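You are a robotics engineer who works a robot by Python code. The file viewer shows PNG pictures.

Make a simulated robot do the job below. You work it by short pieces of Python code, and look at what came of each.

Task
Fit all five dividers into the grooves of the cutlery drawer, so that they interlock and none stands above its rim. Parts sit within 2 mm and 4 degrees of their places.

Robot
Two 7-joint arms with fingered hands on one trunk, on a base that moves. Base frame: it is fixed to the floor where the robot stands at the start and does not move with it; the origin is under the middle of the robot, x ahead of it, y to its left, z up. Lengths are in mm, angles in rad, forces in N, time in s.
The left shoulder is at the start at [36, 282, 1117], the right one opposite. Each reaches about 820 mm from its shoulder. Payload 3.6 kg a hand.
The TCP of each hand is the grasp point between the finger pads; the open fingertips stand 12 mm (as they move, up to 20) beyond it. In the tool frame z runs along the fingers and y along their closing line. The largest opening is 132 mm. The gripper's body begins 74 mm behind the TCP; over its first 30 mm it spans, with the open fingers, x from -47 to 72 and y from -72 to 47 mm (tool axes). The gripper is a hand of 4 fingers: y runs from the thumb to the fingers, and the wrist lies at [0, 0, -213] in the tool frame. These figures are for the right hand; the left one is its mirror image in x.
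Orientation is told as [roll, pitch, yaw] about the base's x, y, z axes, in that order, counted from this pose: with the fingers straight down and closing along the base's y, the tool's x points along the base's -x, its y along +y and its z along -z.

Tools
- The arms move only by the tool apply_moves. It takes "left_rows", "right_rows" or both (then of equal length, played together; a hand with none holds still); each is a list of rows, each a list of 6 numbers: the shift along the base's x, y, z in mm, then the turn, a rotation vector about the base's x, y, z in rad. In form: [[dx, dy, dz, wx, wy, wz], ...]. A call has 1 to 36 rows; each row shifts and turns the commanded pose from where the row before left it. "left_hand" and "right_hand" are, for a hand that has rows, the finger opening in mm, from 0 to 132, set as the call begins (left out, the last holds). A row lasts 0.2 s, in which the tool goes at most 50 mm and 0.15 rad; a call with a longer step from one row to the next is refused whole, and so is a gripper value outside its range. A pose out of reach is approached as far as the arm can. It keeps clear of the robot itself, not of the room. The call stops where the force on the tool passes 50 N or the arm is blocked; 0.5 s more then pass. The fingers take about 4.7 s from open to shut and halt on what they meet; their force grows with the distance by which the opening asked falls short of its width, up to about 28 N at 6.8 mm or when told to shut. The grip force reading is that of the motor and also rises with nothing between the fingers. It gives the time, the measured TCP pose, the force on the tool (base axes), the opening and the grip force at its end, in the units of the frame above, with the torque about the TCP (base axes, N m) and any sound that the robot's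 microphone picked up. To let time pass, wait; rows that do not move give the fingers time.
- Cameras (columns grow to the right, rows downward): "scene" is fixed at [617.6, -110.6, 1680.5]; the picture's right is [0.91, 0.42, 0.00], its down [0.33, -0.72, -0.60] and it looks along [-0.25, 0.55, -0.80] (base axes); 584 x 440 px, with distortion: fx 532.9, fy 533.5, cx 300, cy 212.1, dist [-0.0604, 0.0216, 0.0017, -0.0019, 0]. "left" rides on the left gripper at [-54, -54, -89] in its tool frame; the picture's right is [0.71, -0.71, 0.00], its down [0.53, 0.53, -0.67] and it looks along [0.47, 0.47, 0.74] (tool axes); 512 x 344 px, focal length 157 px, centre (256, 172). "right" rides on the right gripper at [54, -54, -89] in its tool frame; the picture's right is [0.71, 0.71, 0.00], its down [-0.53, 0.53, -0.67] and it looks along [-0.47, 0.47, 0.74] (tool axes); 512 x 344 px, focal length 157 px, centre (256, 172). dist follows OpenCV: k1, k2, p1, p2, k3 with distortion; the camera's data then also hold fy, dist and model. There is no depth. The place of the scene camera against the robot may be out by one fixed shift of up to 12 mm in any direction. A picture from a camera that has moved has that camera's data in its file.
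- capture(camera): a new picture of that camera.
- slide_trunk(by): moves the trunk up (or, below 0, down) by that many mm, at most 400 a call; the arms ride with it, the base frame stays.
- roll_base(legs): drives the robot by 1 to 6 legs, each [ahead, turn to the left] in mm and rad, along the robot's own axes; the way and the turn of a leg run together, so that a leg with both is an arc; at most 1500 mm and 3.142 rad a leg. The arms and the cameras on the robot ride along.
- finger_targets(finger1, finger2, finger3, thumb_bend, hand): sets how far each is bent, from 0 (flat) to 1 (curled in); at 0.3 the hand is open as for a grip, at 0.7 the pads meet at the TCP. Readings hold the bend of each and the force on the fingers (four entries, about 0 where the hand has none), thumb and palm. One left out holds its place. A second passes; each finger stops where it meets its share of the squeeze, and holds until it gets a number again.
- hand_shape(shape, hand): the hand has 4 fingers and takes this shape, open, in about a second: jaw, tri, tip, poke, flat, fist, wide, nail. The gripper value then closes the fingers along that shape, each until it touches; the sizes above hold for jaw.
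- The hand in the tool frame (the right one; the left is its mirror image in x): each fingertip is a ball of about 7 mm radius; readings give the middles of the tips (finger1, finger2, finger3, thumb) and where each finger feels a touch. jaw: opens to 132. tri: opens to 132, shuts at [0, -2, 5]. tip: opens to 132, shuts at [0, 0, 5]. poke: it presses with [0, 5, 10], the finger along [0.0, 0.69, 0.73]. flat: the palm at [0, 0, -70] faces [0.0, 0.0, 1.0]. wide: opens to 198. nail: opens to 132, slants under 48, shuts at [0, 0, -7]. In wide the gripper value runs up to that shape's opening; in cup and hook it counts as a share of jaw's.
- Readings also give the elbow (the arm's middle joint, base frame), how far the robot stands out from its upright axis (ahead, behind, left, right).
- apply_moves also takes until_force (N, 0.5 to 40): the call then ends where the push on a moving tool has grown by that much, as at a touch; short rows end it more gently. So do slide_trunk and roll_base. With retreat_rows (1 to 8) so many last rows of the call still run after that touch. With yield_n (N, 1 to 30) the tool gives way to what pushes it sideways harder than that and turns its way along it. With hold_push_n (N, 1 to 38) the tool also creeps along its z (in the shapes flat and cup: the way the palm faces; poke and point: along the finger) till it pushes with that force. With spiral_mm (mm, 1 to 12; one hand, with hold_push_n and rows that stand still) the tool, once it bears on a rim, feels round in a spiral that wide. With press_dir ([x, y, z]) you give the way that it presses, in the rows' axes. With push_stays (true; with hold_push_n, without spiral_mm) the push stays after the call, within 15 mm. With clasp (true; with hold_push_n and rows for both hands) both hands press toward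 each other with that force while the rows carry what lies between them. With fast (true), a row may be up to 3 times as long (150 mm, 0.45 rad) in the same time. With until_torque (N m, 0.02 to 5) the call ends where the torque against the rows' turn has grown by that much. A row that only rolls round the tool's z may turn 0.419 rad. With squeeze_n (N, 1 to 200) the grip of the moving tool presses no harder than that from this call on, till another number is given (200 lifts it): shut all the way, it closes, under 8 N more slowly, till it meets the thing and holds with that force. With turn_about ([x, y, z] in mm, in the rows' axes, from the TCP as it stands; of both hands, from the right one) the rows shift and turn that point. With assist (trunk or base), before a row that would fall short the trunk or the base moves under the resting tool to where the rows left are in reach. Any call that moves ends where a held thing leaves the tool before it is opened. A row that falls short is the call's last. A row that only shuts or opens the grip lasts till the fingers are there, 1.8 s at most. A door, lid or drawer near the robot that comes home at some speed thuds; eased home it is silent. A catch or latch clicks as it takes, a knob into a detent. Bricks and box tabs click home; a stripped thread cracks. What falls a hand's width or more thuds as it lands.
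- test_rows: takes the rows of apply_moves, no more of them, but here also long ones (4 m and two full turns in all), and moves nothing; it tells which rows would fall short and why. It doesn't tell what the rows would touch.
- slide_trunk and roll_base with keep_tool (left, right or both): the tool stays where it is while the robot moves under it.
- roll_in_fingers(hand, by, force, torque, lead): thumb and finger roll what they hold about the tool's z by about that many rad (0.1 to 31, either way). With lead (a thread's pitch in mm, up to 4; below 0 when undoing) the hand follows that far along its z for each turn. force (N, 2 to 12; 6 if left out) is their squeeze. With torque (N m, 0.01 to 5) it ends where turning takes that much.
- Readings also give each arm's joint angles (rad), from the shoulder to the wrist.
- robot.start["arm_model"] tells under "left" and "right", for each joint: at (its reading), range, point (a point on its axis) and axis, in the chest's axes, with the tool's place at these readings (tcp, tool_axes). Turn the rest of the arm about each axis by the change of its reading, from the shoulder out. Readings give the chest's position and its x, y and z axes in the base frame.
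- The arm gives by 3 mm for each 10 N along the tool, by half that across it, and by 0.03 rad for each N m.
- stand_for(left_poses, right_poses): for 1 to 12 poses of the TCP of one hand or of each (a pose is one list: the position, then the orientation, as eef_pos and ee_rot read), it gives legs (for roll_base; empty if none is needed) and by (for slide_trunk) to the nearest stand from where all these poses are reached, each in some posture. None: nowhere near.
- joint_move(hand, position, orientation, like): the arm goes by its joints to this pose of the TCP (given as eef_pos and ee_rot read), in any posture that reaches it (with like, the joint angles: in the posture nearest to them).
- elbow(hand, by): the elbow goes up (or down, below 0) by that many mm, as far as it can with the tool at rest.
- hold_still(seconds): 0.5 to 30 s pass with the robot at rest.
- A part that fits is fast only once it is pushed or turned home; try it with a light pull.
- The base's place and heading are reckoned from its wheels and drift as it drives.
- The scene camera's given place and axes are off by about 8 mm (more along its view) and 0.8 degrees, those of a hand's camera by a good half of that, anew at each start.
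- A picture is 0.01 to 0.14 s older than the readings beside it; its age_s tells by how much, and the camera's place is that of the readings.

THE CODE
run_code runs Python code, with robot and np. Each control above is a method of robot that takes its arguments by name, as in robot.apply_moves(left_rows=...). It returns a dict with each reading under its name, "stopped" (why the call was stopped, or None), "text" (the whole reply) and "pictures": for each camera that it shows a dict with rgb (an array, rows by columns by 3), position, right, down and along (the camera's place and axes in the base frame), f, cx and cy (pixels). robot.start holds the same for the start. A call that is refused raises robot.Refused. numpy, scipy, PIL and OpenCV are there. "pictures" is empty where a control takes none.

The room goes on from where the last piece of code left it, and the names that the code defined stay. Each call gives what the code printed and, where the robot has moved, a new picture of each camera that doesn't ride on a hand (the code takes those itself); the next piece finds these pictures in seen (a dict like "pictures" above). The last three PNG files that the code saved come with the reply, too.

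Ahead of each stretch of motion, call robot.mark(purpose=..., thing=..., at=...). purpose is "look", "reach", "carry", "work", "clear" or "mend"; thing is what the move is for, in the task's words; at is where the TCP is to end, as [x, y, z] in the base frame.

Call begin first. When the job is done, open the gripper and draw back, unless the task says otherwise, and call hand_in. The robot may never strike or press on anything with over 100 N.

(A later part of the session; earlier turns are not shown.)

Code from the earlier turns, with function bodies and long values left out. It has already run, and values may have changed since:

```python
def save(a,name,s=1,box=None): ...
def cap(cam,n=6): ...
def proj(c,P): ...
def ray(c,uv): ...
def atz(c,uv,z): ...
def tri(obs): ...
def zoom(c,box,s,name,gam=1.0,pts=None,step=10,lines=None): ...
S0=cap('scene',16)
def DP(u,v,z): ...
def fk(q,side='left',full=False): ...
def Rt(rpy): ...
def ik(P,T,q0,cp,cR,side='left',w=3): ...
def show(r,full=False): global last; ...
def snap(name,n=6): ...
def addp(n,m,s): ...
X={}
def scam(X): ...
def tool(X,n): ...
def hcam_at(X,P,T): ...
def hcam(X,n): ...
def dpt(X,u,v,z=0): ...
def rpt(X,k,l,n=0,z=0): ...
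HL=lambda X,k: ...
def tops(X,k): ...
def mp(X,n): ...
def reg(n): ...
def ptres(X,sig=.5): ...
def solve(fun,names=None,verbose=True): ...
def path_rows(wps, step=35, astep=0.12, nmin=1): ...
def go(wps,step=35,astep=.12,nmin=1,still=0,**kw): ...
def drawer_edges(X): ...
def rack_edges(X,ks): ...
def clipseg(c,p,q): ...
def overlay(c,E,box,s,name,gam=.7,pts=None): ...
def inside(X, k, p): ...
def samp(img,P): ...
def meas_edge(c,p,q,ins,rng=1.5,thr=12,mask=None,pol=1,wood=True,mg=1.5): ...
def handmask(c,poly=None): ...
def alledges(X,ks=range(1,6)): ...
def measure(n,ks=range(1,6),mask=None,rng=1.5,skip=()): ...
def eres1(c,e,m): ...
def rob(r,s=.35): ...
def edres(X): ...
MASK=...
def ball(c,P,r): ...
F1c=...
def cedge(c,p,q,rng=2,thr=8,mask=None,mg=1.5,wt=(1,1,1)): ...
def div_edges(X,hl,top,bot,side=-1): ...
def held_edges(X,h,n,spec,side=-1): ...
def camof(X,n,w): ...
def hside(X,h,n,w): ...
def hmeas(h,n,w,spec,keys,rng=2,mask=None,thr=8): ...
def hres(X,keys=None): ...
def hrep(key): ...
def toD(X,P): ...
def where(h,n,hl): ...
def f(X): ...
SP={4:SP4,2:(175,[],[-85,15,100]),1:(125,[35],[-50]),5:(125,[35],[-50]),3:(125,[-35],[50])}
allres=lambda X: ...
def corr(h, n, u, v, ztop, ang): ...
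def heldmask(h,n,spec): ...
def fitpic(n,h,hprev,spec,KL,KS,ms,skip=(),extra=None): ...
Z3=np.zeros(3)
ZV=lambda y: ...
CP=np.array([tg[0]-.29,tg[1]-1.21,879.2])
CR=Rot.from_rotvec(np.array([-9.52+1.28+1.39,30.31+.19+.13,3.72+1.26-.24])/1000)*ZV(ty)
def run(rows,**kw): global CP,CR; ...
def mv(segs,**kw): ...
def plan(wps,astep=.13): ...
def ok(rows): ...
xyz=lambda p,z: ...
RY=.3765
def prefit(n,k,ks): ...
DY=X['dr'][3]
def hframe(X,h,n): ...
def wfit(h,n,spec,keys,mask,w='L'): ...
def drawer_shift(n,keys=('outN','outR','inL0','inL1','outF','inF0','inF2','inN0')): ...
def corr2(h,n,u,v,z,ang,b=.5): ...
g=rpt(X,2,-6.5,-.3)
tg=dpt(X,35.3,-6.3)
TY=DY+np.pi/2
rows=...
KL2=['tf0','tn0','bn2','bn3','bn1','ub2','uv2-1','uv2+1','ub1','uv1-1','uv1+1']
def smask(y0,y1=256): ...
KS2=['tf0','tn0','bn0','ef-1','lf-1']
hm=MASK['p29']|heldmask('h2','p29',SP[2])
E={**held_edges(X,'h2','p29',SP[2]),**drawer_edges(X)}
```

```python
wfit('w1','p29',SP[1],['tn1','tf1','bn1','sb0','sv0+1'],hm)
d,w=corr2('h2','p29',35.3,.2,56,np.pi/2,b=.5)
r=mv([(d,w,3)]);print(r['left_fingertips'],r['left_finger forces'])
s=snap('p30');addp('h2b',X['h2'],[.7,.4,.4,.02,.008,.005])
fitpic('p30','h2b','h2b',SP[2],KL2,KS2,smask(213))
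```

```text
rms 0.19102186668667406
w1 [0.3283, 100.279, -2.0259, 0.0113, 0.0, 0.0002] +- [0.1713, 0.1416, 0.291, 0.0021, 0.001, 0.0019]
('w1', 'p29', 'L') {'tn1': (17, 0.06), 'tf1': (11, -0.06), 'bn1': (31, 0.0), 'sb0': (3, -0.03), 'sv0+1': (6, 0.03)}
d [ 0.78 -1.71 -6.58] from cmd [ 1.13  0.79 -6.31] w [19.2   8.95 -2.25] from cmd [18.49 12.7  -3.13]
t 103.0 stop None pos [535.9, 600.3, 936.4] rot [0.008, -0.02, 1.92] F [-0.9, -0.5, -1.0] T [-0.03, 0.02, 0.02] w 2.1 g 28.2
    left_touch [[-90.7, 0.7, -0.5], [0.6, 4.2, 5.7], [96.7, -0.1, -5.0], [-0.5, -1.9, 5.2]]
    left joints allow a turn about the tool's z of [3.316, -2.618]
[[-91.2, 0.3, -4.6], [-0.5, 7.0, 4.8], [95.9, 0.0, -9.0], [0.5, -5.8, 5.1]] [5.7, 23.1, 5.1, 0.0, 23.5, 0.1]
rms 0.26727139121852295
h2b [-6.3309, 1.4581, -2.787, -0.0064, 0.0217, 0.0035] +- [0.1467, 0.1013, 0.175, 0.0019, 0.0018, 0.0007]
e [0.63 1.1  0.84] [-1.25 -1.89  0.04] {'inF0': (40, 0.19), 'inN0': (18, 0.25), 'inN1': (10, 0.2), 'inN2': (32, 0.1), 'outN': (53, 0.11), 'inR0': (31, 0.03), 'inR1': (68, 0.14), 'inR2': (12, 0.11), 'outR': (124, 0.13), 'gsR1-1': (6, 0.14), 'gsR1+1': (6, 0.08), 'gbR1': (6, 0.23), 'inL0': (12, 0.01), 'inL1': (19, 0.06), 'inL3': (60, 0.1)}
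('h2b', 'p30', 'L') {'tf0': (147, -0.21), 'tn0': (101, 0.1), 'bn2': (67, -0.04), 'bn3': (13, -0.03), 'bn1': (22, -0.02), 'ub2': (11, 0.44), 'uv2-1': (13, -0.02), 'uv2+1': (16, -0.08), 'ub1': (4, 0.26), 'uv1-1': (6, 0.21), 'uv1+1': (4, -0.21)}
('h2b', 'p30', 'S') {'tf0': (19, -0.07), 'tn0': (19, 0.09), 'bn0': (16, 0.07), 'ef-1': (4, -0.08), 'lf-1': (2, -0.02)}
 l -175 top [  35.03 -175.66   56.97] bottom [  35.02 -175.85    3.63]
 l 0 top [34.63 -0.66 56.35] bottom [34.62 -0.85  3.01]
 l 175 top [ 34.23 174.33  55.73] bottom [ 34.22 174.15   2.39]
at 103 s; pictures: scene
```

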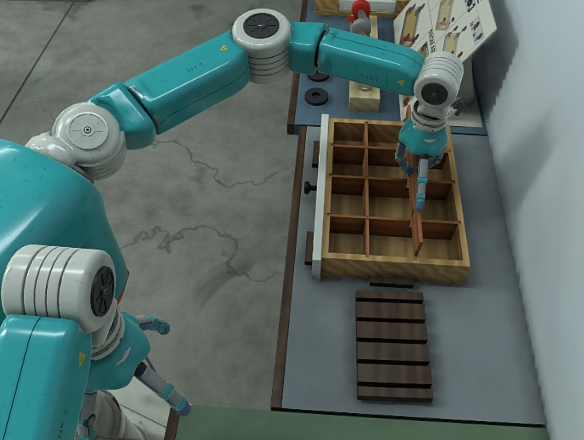

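```python
d,w=corr2('h2b','p30',35.25,.2,54.6,np.pi/2,b=.5)
r=mv([(d*[.6,.6,1],w*.6,2)])
s=snap('p31');fitpic('p31','h2c','h2b',SP[2],KL2,KS2,smask(214))
d,w=corr2('h2c','p31',35.25,.2,53.8,np.pi/2,b=.5)
if np.linalg.norm(d[:2])<1.2:
    r=mv([(d*[.4,.4,1],w*.3,1),([0,0,-6],Z3,5),([0,0,-18],Z3,4)],until_force=4)
    s=snap('p32');addp('h2d',X['h2c'],[.7,.4,.4,.02,.008,.005]);fitpic('p32','h2d','h2d',SP[2],KL2,['tf0','tn0','ef-1'],smask(223))
    zoom(s['S'],(360,110,460,275),7,'b.png',.8);save(s['L']['rgb'],'l.png',2)
```

```text
d [ 0.27  1.03 -1.77] from cmd [ 0.43  2.39 -0.95] w [ 3.39  1.04 -2.29] from cmd [-0.65  2.69 -0.8 ]
t 103.6 stop None pos [535.9, 602.3, 935.1] rot [0.008, -0.02, 1.922] F [-0.6, -0.9, 0.3] T [0.01, 0.01, -0.01] w 2.1 g 27.7
    left_touch [[-90.7, 0.2, -0.9], [0.4, 3.6, 5.3], [97.0, -0.1, -4.8], [-0.1, -1.9, 4.3]]
    left joints allow a turn about the tool's z of [3.316, -2.618]
rms 0.26729018606377014
h2c [-6.3027, 1.4271, -2.8435, -0.0065, 0.0214, 0.0034] +- [0.1318, 0.0987, 0.178, 0.0019, 0.0014, 0.0007]
e [ 1.04 -0.26  0.39] [-1.65 -2.32 -1.53] {'inF0': (26, 0.16), 'inN0': (18, 0.24), 'inN1': (10, 0.19), 'inN2': (32, 0.11), 'outN': (57, 0.12), 'inR0': (31, 0.04), 'inR1': (68, 0.14), 'inR2': (13, 0.1), 'outR': (126, 0.11), 'gsR1-1': (6, 0.11), 'gsR1+1': (6, 0.13), 'gbR1': (6, 0.15), 'inL0': (13, 0.03), 'inL1': (18, 0.1), 'inL3': (60, 0.11)}
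('h2c', 'p31', 'L') {'tf0': (146, -0.22), 'tn0': (101, 0.11), 'bn2': (66, -0.02), 'bn3': (13, -0.0), 'bn1': (22, -0.03), 'ub2': (11, 0.43), 'uv2-1': (13, -0.82), 'uv2+1': (16, -0.03), 'ub1': (4, 0.27), 'uv1-1': (6, 0.2), 'uv1+1': (2, 0.63)}
('h2c', 'p31', 'S') {'tf0': (18, -0.05), 'tn0': (18, 0.1), 'bn0': (18, -0.0), 'ef-1': (4, -0.15), 'lf-1': (2, -0.03)}
 l -175 top [  35.71 -175.23   55.3 ] bottom [  35.72 -175.43    1.96]
 l 0 top [35.26 -0.24 54.65] bottom [35.27 -0.43  1.31]
 l 175 top [ 34.81 174.76  54.  ] bottom [ 34.82 174.56   0.66]
d [-0.18  0.41 -0.87] from cmd [ 0.23  1.8  -0.03] w [ 3.43  1.39 -2.58] from cmd [-1.82  1.5   0.26]
t 106.1 stop None pos [537.1, 600.5, 910.3] rot [0.008, -0.02, 1.92] F [0.4, 1.1, 0.2] T [0.01, 0.01, 0.04] w 2.1 g 27.9
    left_touch [[-90.8, -0.2, -0.2], [0.0, 4.3, 5.2], [97.8, -0.3, -5.0], [-0.2, -2.3, 4.7]]
    left joints allow a turn about the tool's z of [3.316, -2.618]
rms 0.2537369058896368
h2d [-6.5332, 1.41, -2.8088, -0.0066, 0.0209, 0.0044] +- [0.1526, 0.1049, 0.1759, 0.0022, 0.0021, 0.0009]
e [-0.22  1.33  0.61] [-1.58 -2.07  0.37] {'inN0': (19, 0.29), 'inN1': (11, 0.23), 'inN2': (35, 0.18), 'outN': (75, 0.15), 'inR0': (32, 0.02), 'inR1': (77, 0.12), 'inR2': (10, 0.19), 'outR': (134, 0.12), 'gsR0-1': (4, 0.13), 'gsR0+1': (4, 0.06), 'gsR1-1': (8, 0.09), 'gsR1+1': (8, 0.19), 'gbR1': (8, 0.12), 'inL0': (14, 0.01), 'inL1': (9, 0.1), 'inL2': (19, 0.08), 'inL3': (48, 0.14), 'gbL2': (4, 0.19)}
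('h2d', 'p32', 'L') {'tf0': (141, -0.19), 'tn0': (123, 0.13), 'bn2': (69, -0.1), 'bn3': (1, 0.28), 'bn1': (21, -0.01), 'ub2': (11, 0.26), 'uv2-1': (13, -0.01), 'uv2+1': (8, -0.12), 'ub1': (4, 0.13), 'uv1-1': (3, 0.38), 'uv1+1': (5, -0.21)}
('h2d', 'p32', 'S') {'tf0': (18, -0.12), 'tn0': (17, 0.14), 'ef-1': (2, 0.02)}
 l -175 top [  35.76 -175.18   30.57] bottom [  35.76 -175.34  -22.77]
 l 0 top [35.15 -0.18 30.04] bottom [ 35.15  -0.34 -23.3 ]
 l 175 top [ 34.54 174.82  29.5 ] bottom [ 34.54 174.66 -23.84]
at 106 s; pictures: scene, b.png, l.png
```

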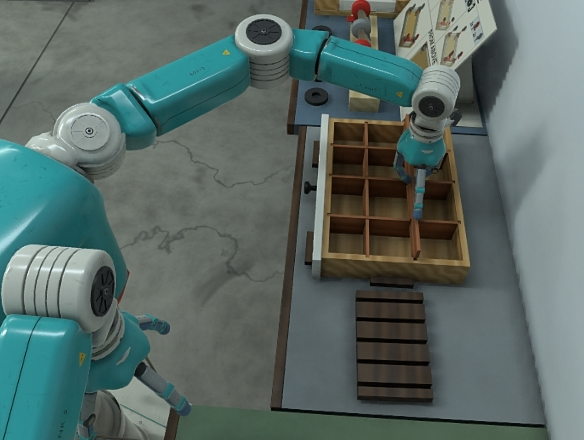

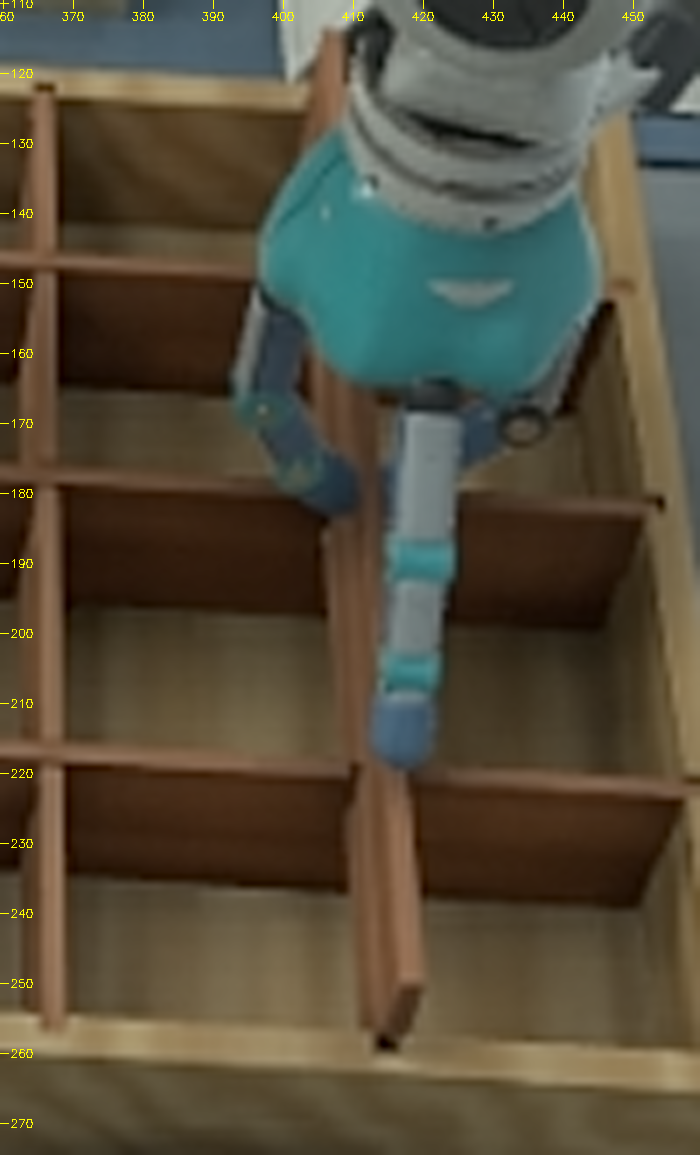

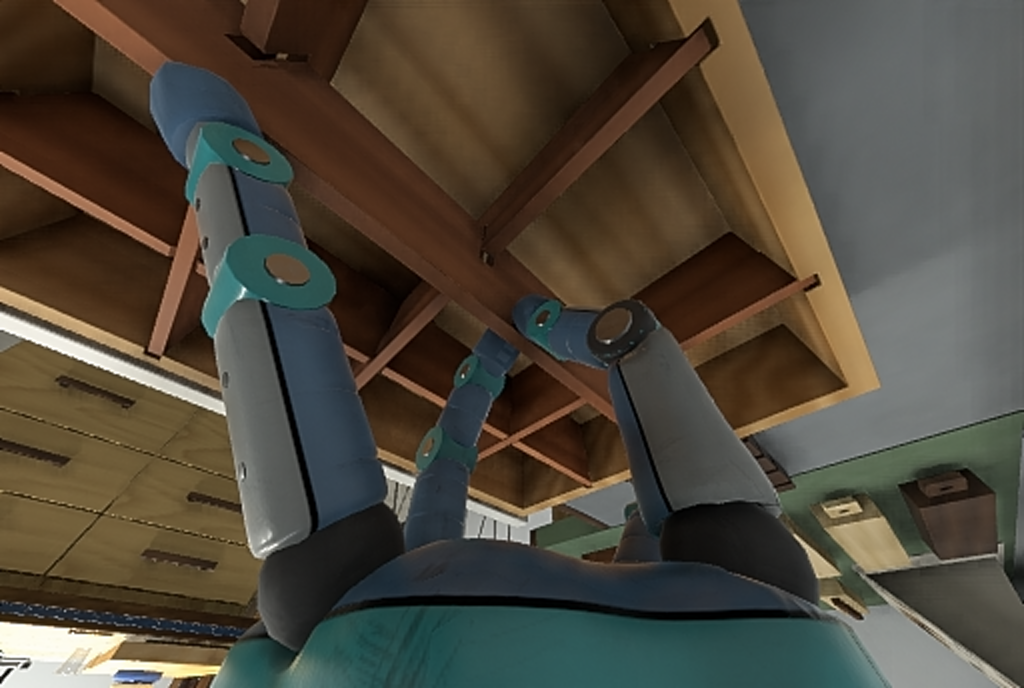

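```python
d,w=corr2('h2d','p32',35.1,0,29,np.pi/2,b=.6)
r=mv([(d*[.5,.5,1],w*.6,1),([0,0,-8],Z3,6),([0,0,-19],Z3,4),([0,0,-8],Z3,4)],until_force=7)
print(r['left_finger forces'])
s=snap('p33');addp('h2e',X['h2d'],[.7,.4,.4,.02,.008,.005]);fitpic('p33','h2e','h2e',SP[2],['tf0','tn0','bn2','bn1'],['tf0','tn0'],smask(236))
zoom(s['S'],(310,110,475,275),7,'b.png',.8);save(s['L']['rgb'],'l.png',2)
```

```text
d [-0.13  0.15 -1.06] from cmd [0.28 1.17 0.07] w [ 2.86  1.08 -3.49] from cmd [-2.57  1.   -0.4 ]
t 110.0 stop stopped in row 15 (left hand): the force on the tool changed by as much as was asked; the commanded pose now lies on the row's line, as far along as the tool got pos [536.3, 601.4, 879.4] rot [0.007, -0.023, 1.917] F [-0.7, 0.3, 1.5] T [-0.03, 0.0, 0.02] w 2.2 g 27.8
    left_touch [[-91.5, -0.5, -0.8], [1.1, 3.9, 4.0], [97.3, -0.4, -6.0], [0.1, -2.0, 4.9]]
    left joints allow a turn about the tool's z of [3.142, -2.618]
    stopped in row 15 (left hand) the force on the tool changed by as much as was asked; the commanded pose now lies on the row's line, as far along as the tool got
[5.7, 23.8, 5.3, 0.0, 23.7, 0.1]
rms 0.20936440582939708
h2e [-6.5317, 1.449, -2.7971, -0.0034, 0.0233, 0.0054] +- [0.6998, 0.1854, 0.2989, 0.0027, 0.0029, 0.0015]
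e [ 0.73  0.79 -0.85] [-0.91  1.33 -1.58] {'inN0': (9, 0.24), 'inN2': (44, 0.17), 'outN': (64, 0.2), 'inR0': (32, 0.09), 'inR1': (93, 0.14), 'inR2': (6, 0.3), 'outR': (148, 0.15), 'gsR0-1': (6, 0.25), 'gsR0+1': (6, 0.13), 'gsR1-1': (13, 0.13), 'gsR1+1': (8, 0.15), 'gbR1': (8, 0.15), 'inL2': (42, 0.07), 'inL3': (25, 0.19), 'gbL2': (5, 0.23)}
('h2e', 'p33', 'L') {'tf0': (143, -0.06), 'tn0': (138, 0.06), 'bn2': (71, -0.03), 'bn1': (8, 0.04)}
('h2e', 'p33', 'S') {'tf0': (14, -0.05), 'tn0': (14, 0.07)}
 l -175 top [  35.35 -174.91   -2.17] bottom [  35.08 -174.94  -55.51]
 l 0 top [35.42  0.09 -2.3 ] bottom [ 35.15   0.06 -55.63]
 l 175 top [ 35.5  175.09  -2.42] bottom [ 35.23 175.06 -55.76]
at 110 s; pictures: scene, b.png, l.png
```

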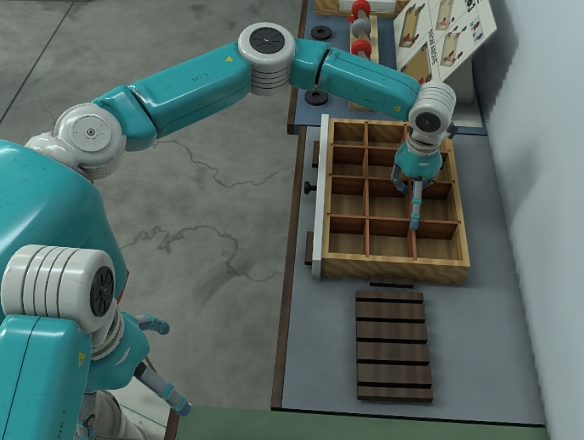

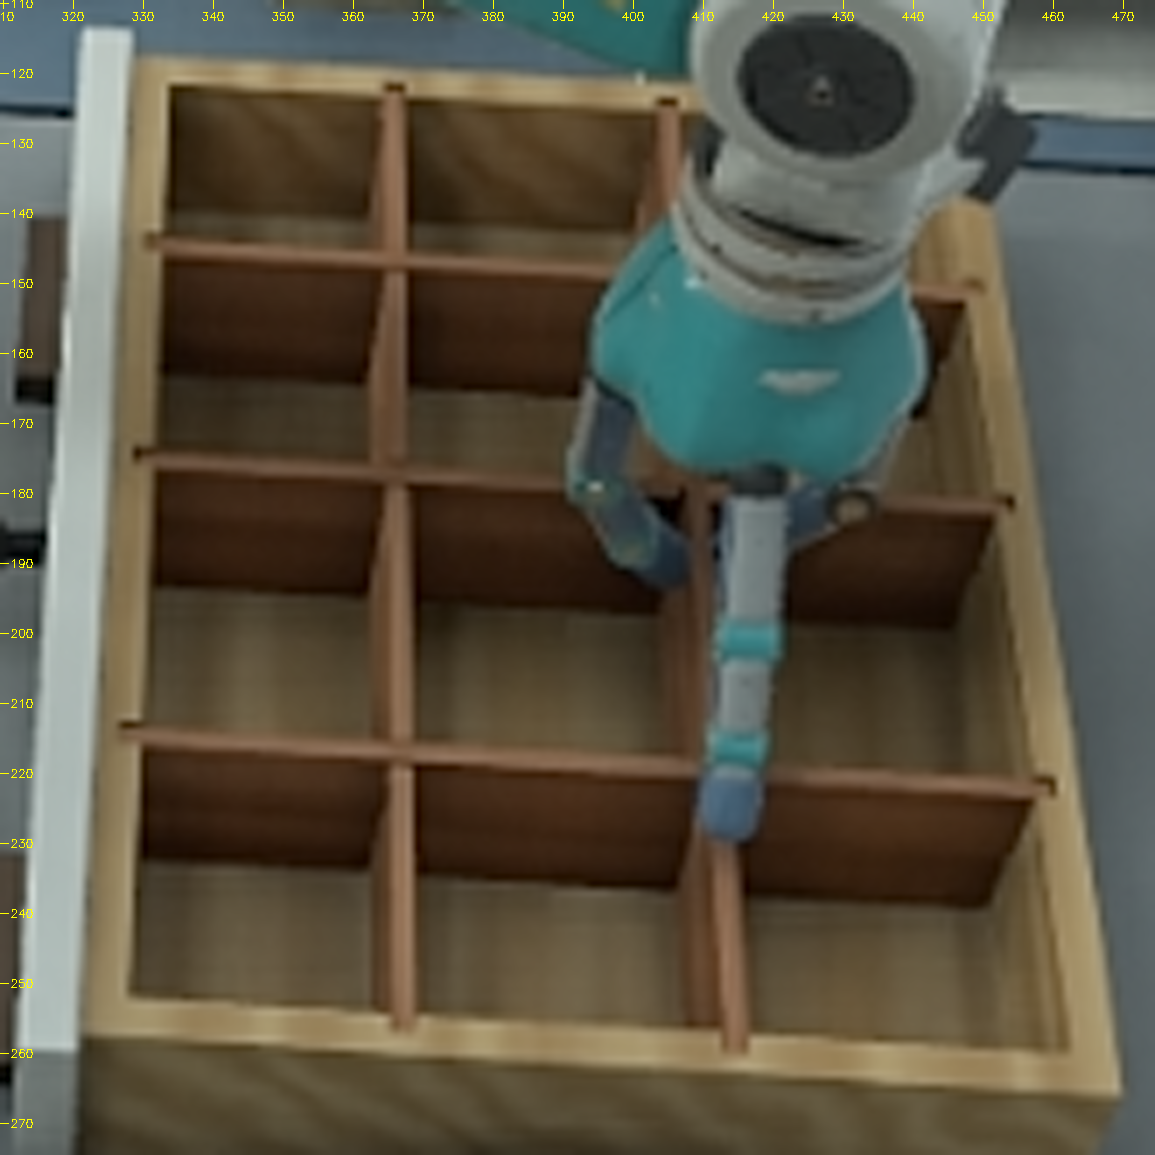

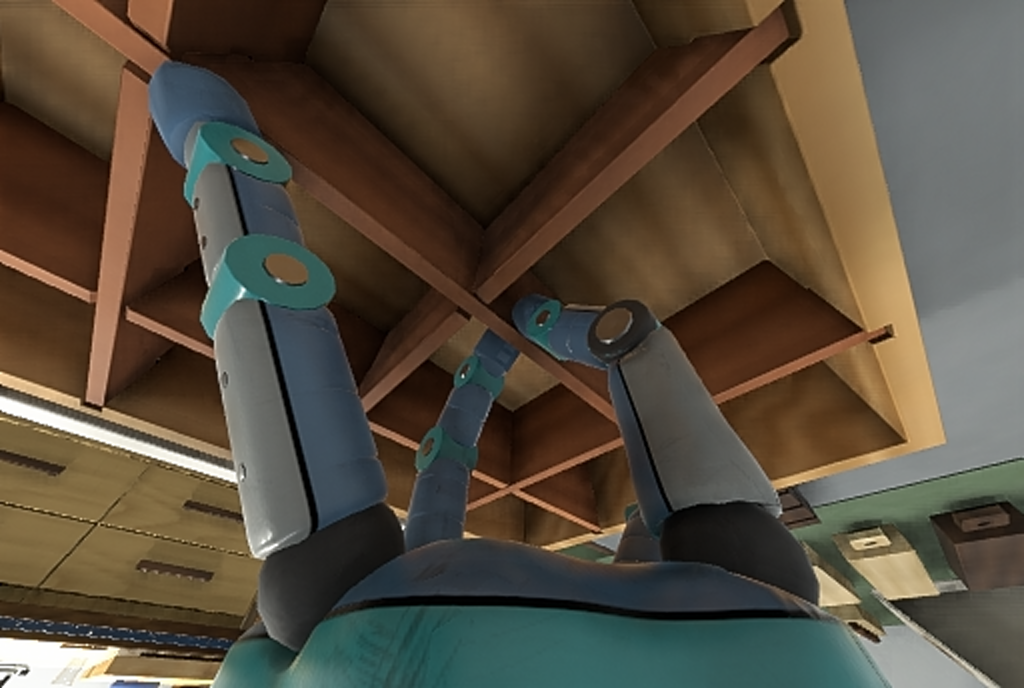

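```python
end=np.array([380,520,1060.])
robot.mark(purpose='clear',thing='long divider with slots below',at=end.tolist())
run([[0]*6]+plan([(xyz(CP,920),CR,21)]),left_hand=26)
rows=plan([(xyz(CP+.1*(end-CP),965),ZV(TY),25),(end,ZV(TY),25)])
if ok(rows):run(rows,left_hand=100)
s=snap('p34',10)
drawer_shift('p34')
addp('w2',[35,0,-2,0,0,0],[.7,.6,.3,.02,.001,.002])
E={}
for k in range(1,6):
    sp=SP[1] if k in(1,3,5) else SP[k]
    E.update({(k,q):e for q,e in held_edges(X,'w%d'%k,'p34',sp,hside(X,'w%d'%k,'p34','S')).items() if q[0]=='t' or q[:2]=='et'})
overlay(camof(X,'p34','S'),E,(310,110,475,275),7,'a.png',.8);zoom(s['S'],(310,110,475,275),7,'b.png',.8)
save(np.abs(s['S']['rgb']-S0['rgb'])*3,'c.png',2)
```

```text
t 111.8 stop None pos [537.2, 601.4, 919.5] rot [0.009, -0.024, 1.915] F [-0.4, 0.4, 0.4] T [-0.04, -0.01, -0.02] w 26.5 g 0.1
    left joints allow a turn about the tool's z of [3.316, -2.618]
10 every row is in reach
t 114.3 stop None pos [379.7, 520.5, 1058.1] rot [-0.004, 0.002, 1.923] F [0.5, -0.4, 0.3] T [-0.02, 0.03, -0.02] w 97.6 g 0.1
    left joints allow a turn about the tool's z of [3.491, -2.269]
drawer shift {'outN': 0.0, 'outR': -0.01, 'inL0': 0.15, 'inL1': 0.22, 'outF': 0.0, 'inF0': -0.16, 'inF2': 0.04, 'inN0': 0.02}
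at 114 s; pictures: scene, a.png, b.png, c.png
```

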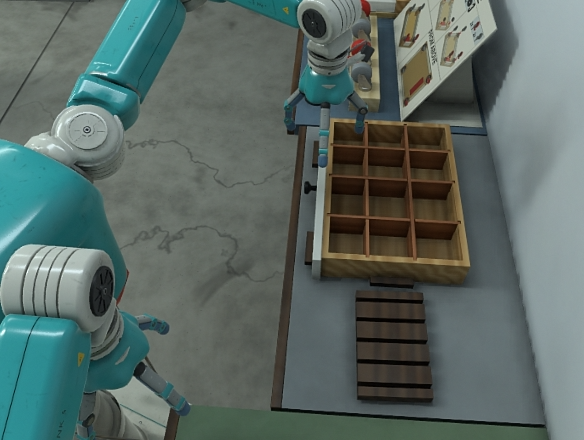

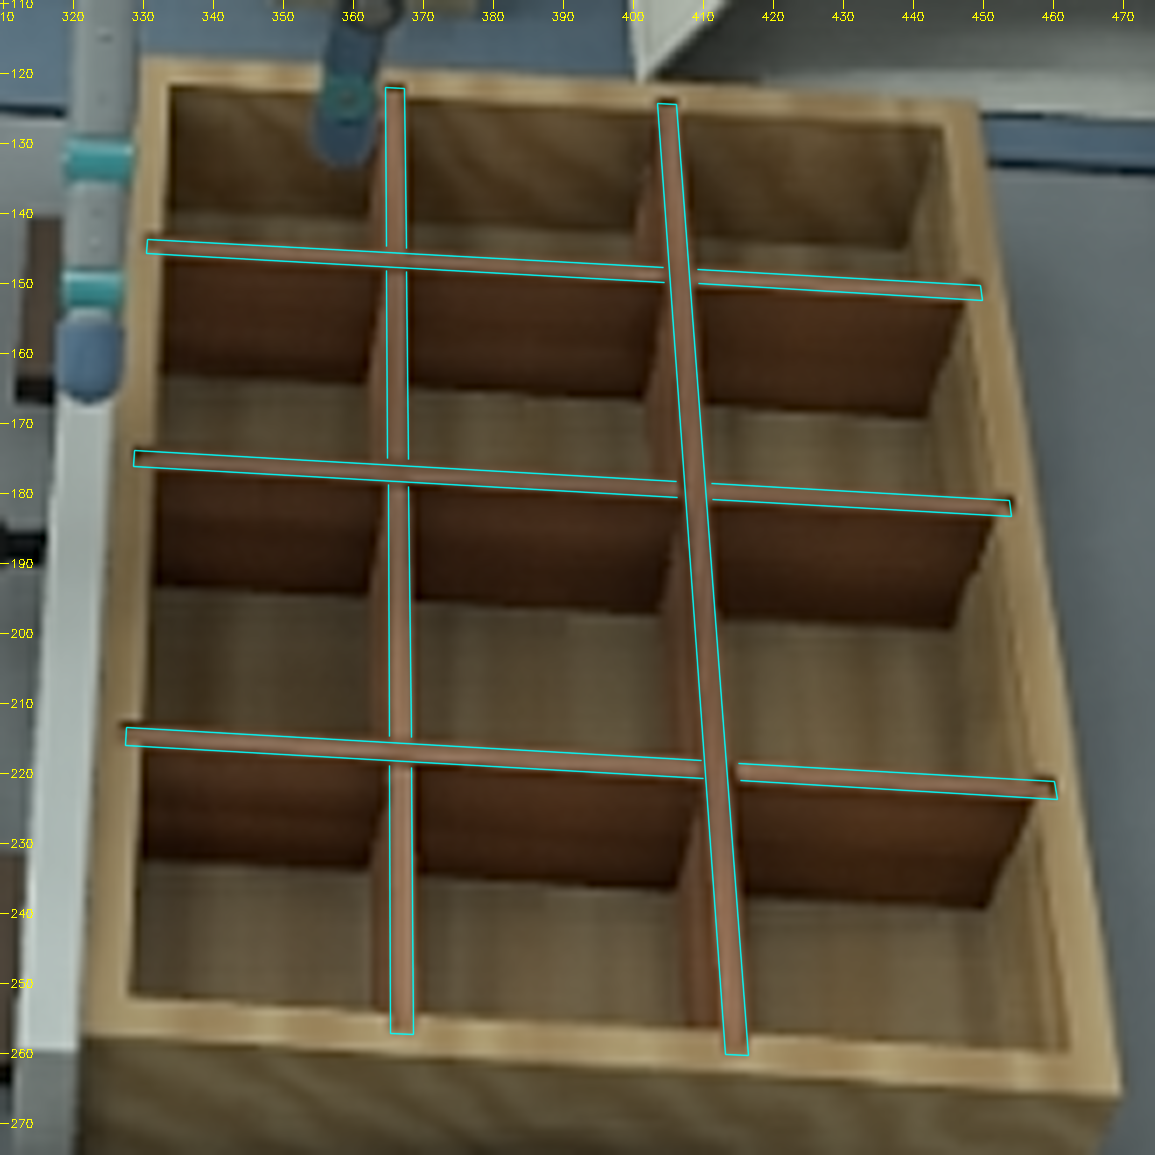

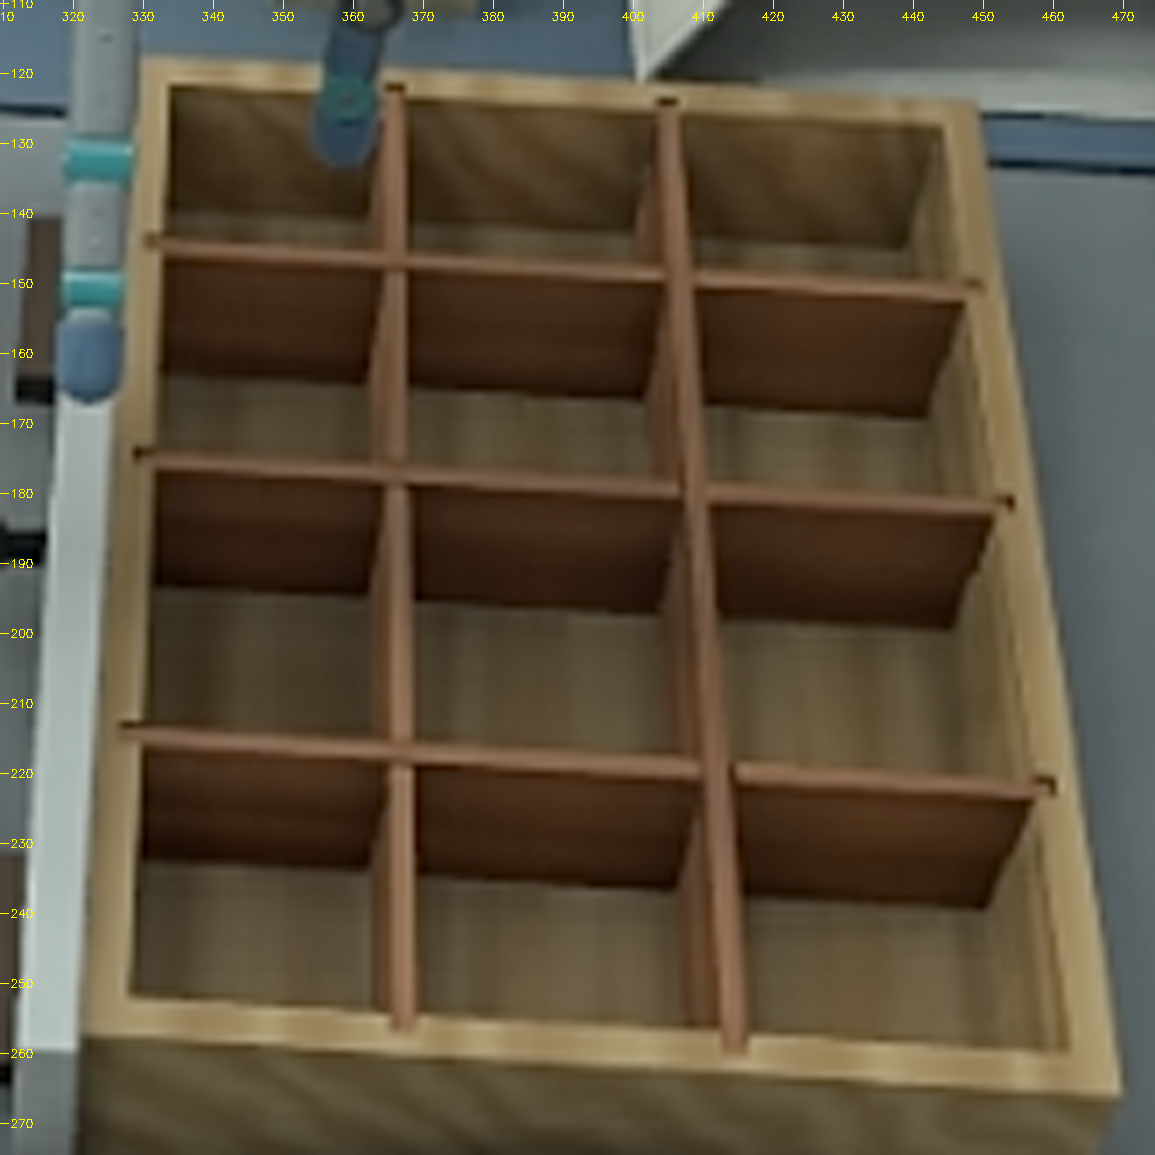

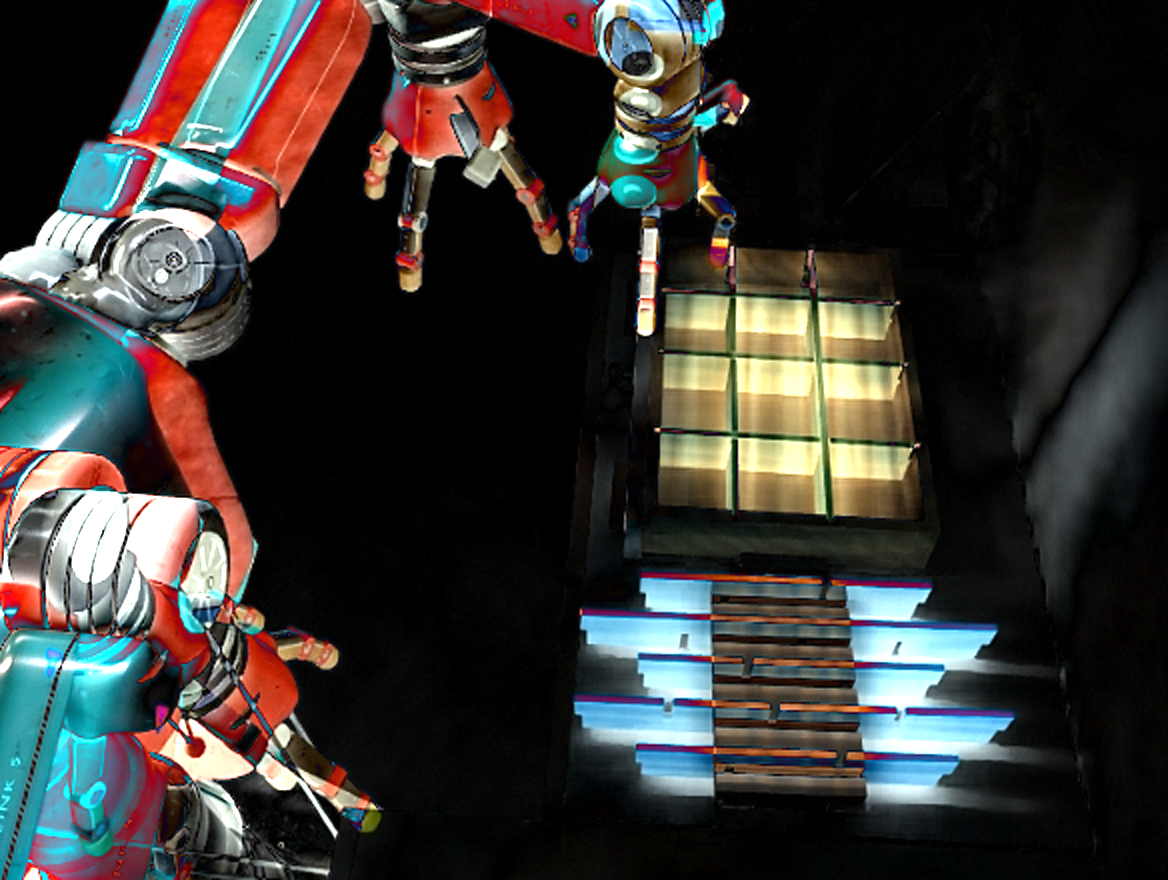

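Request:
hand_in()

```text
Handed in.
```

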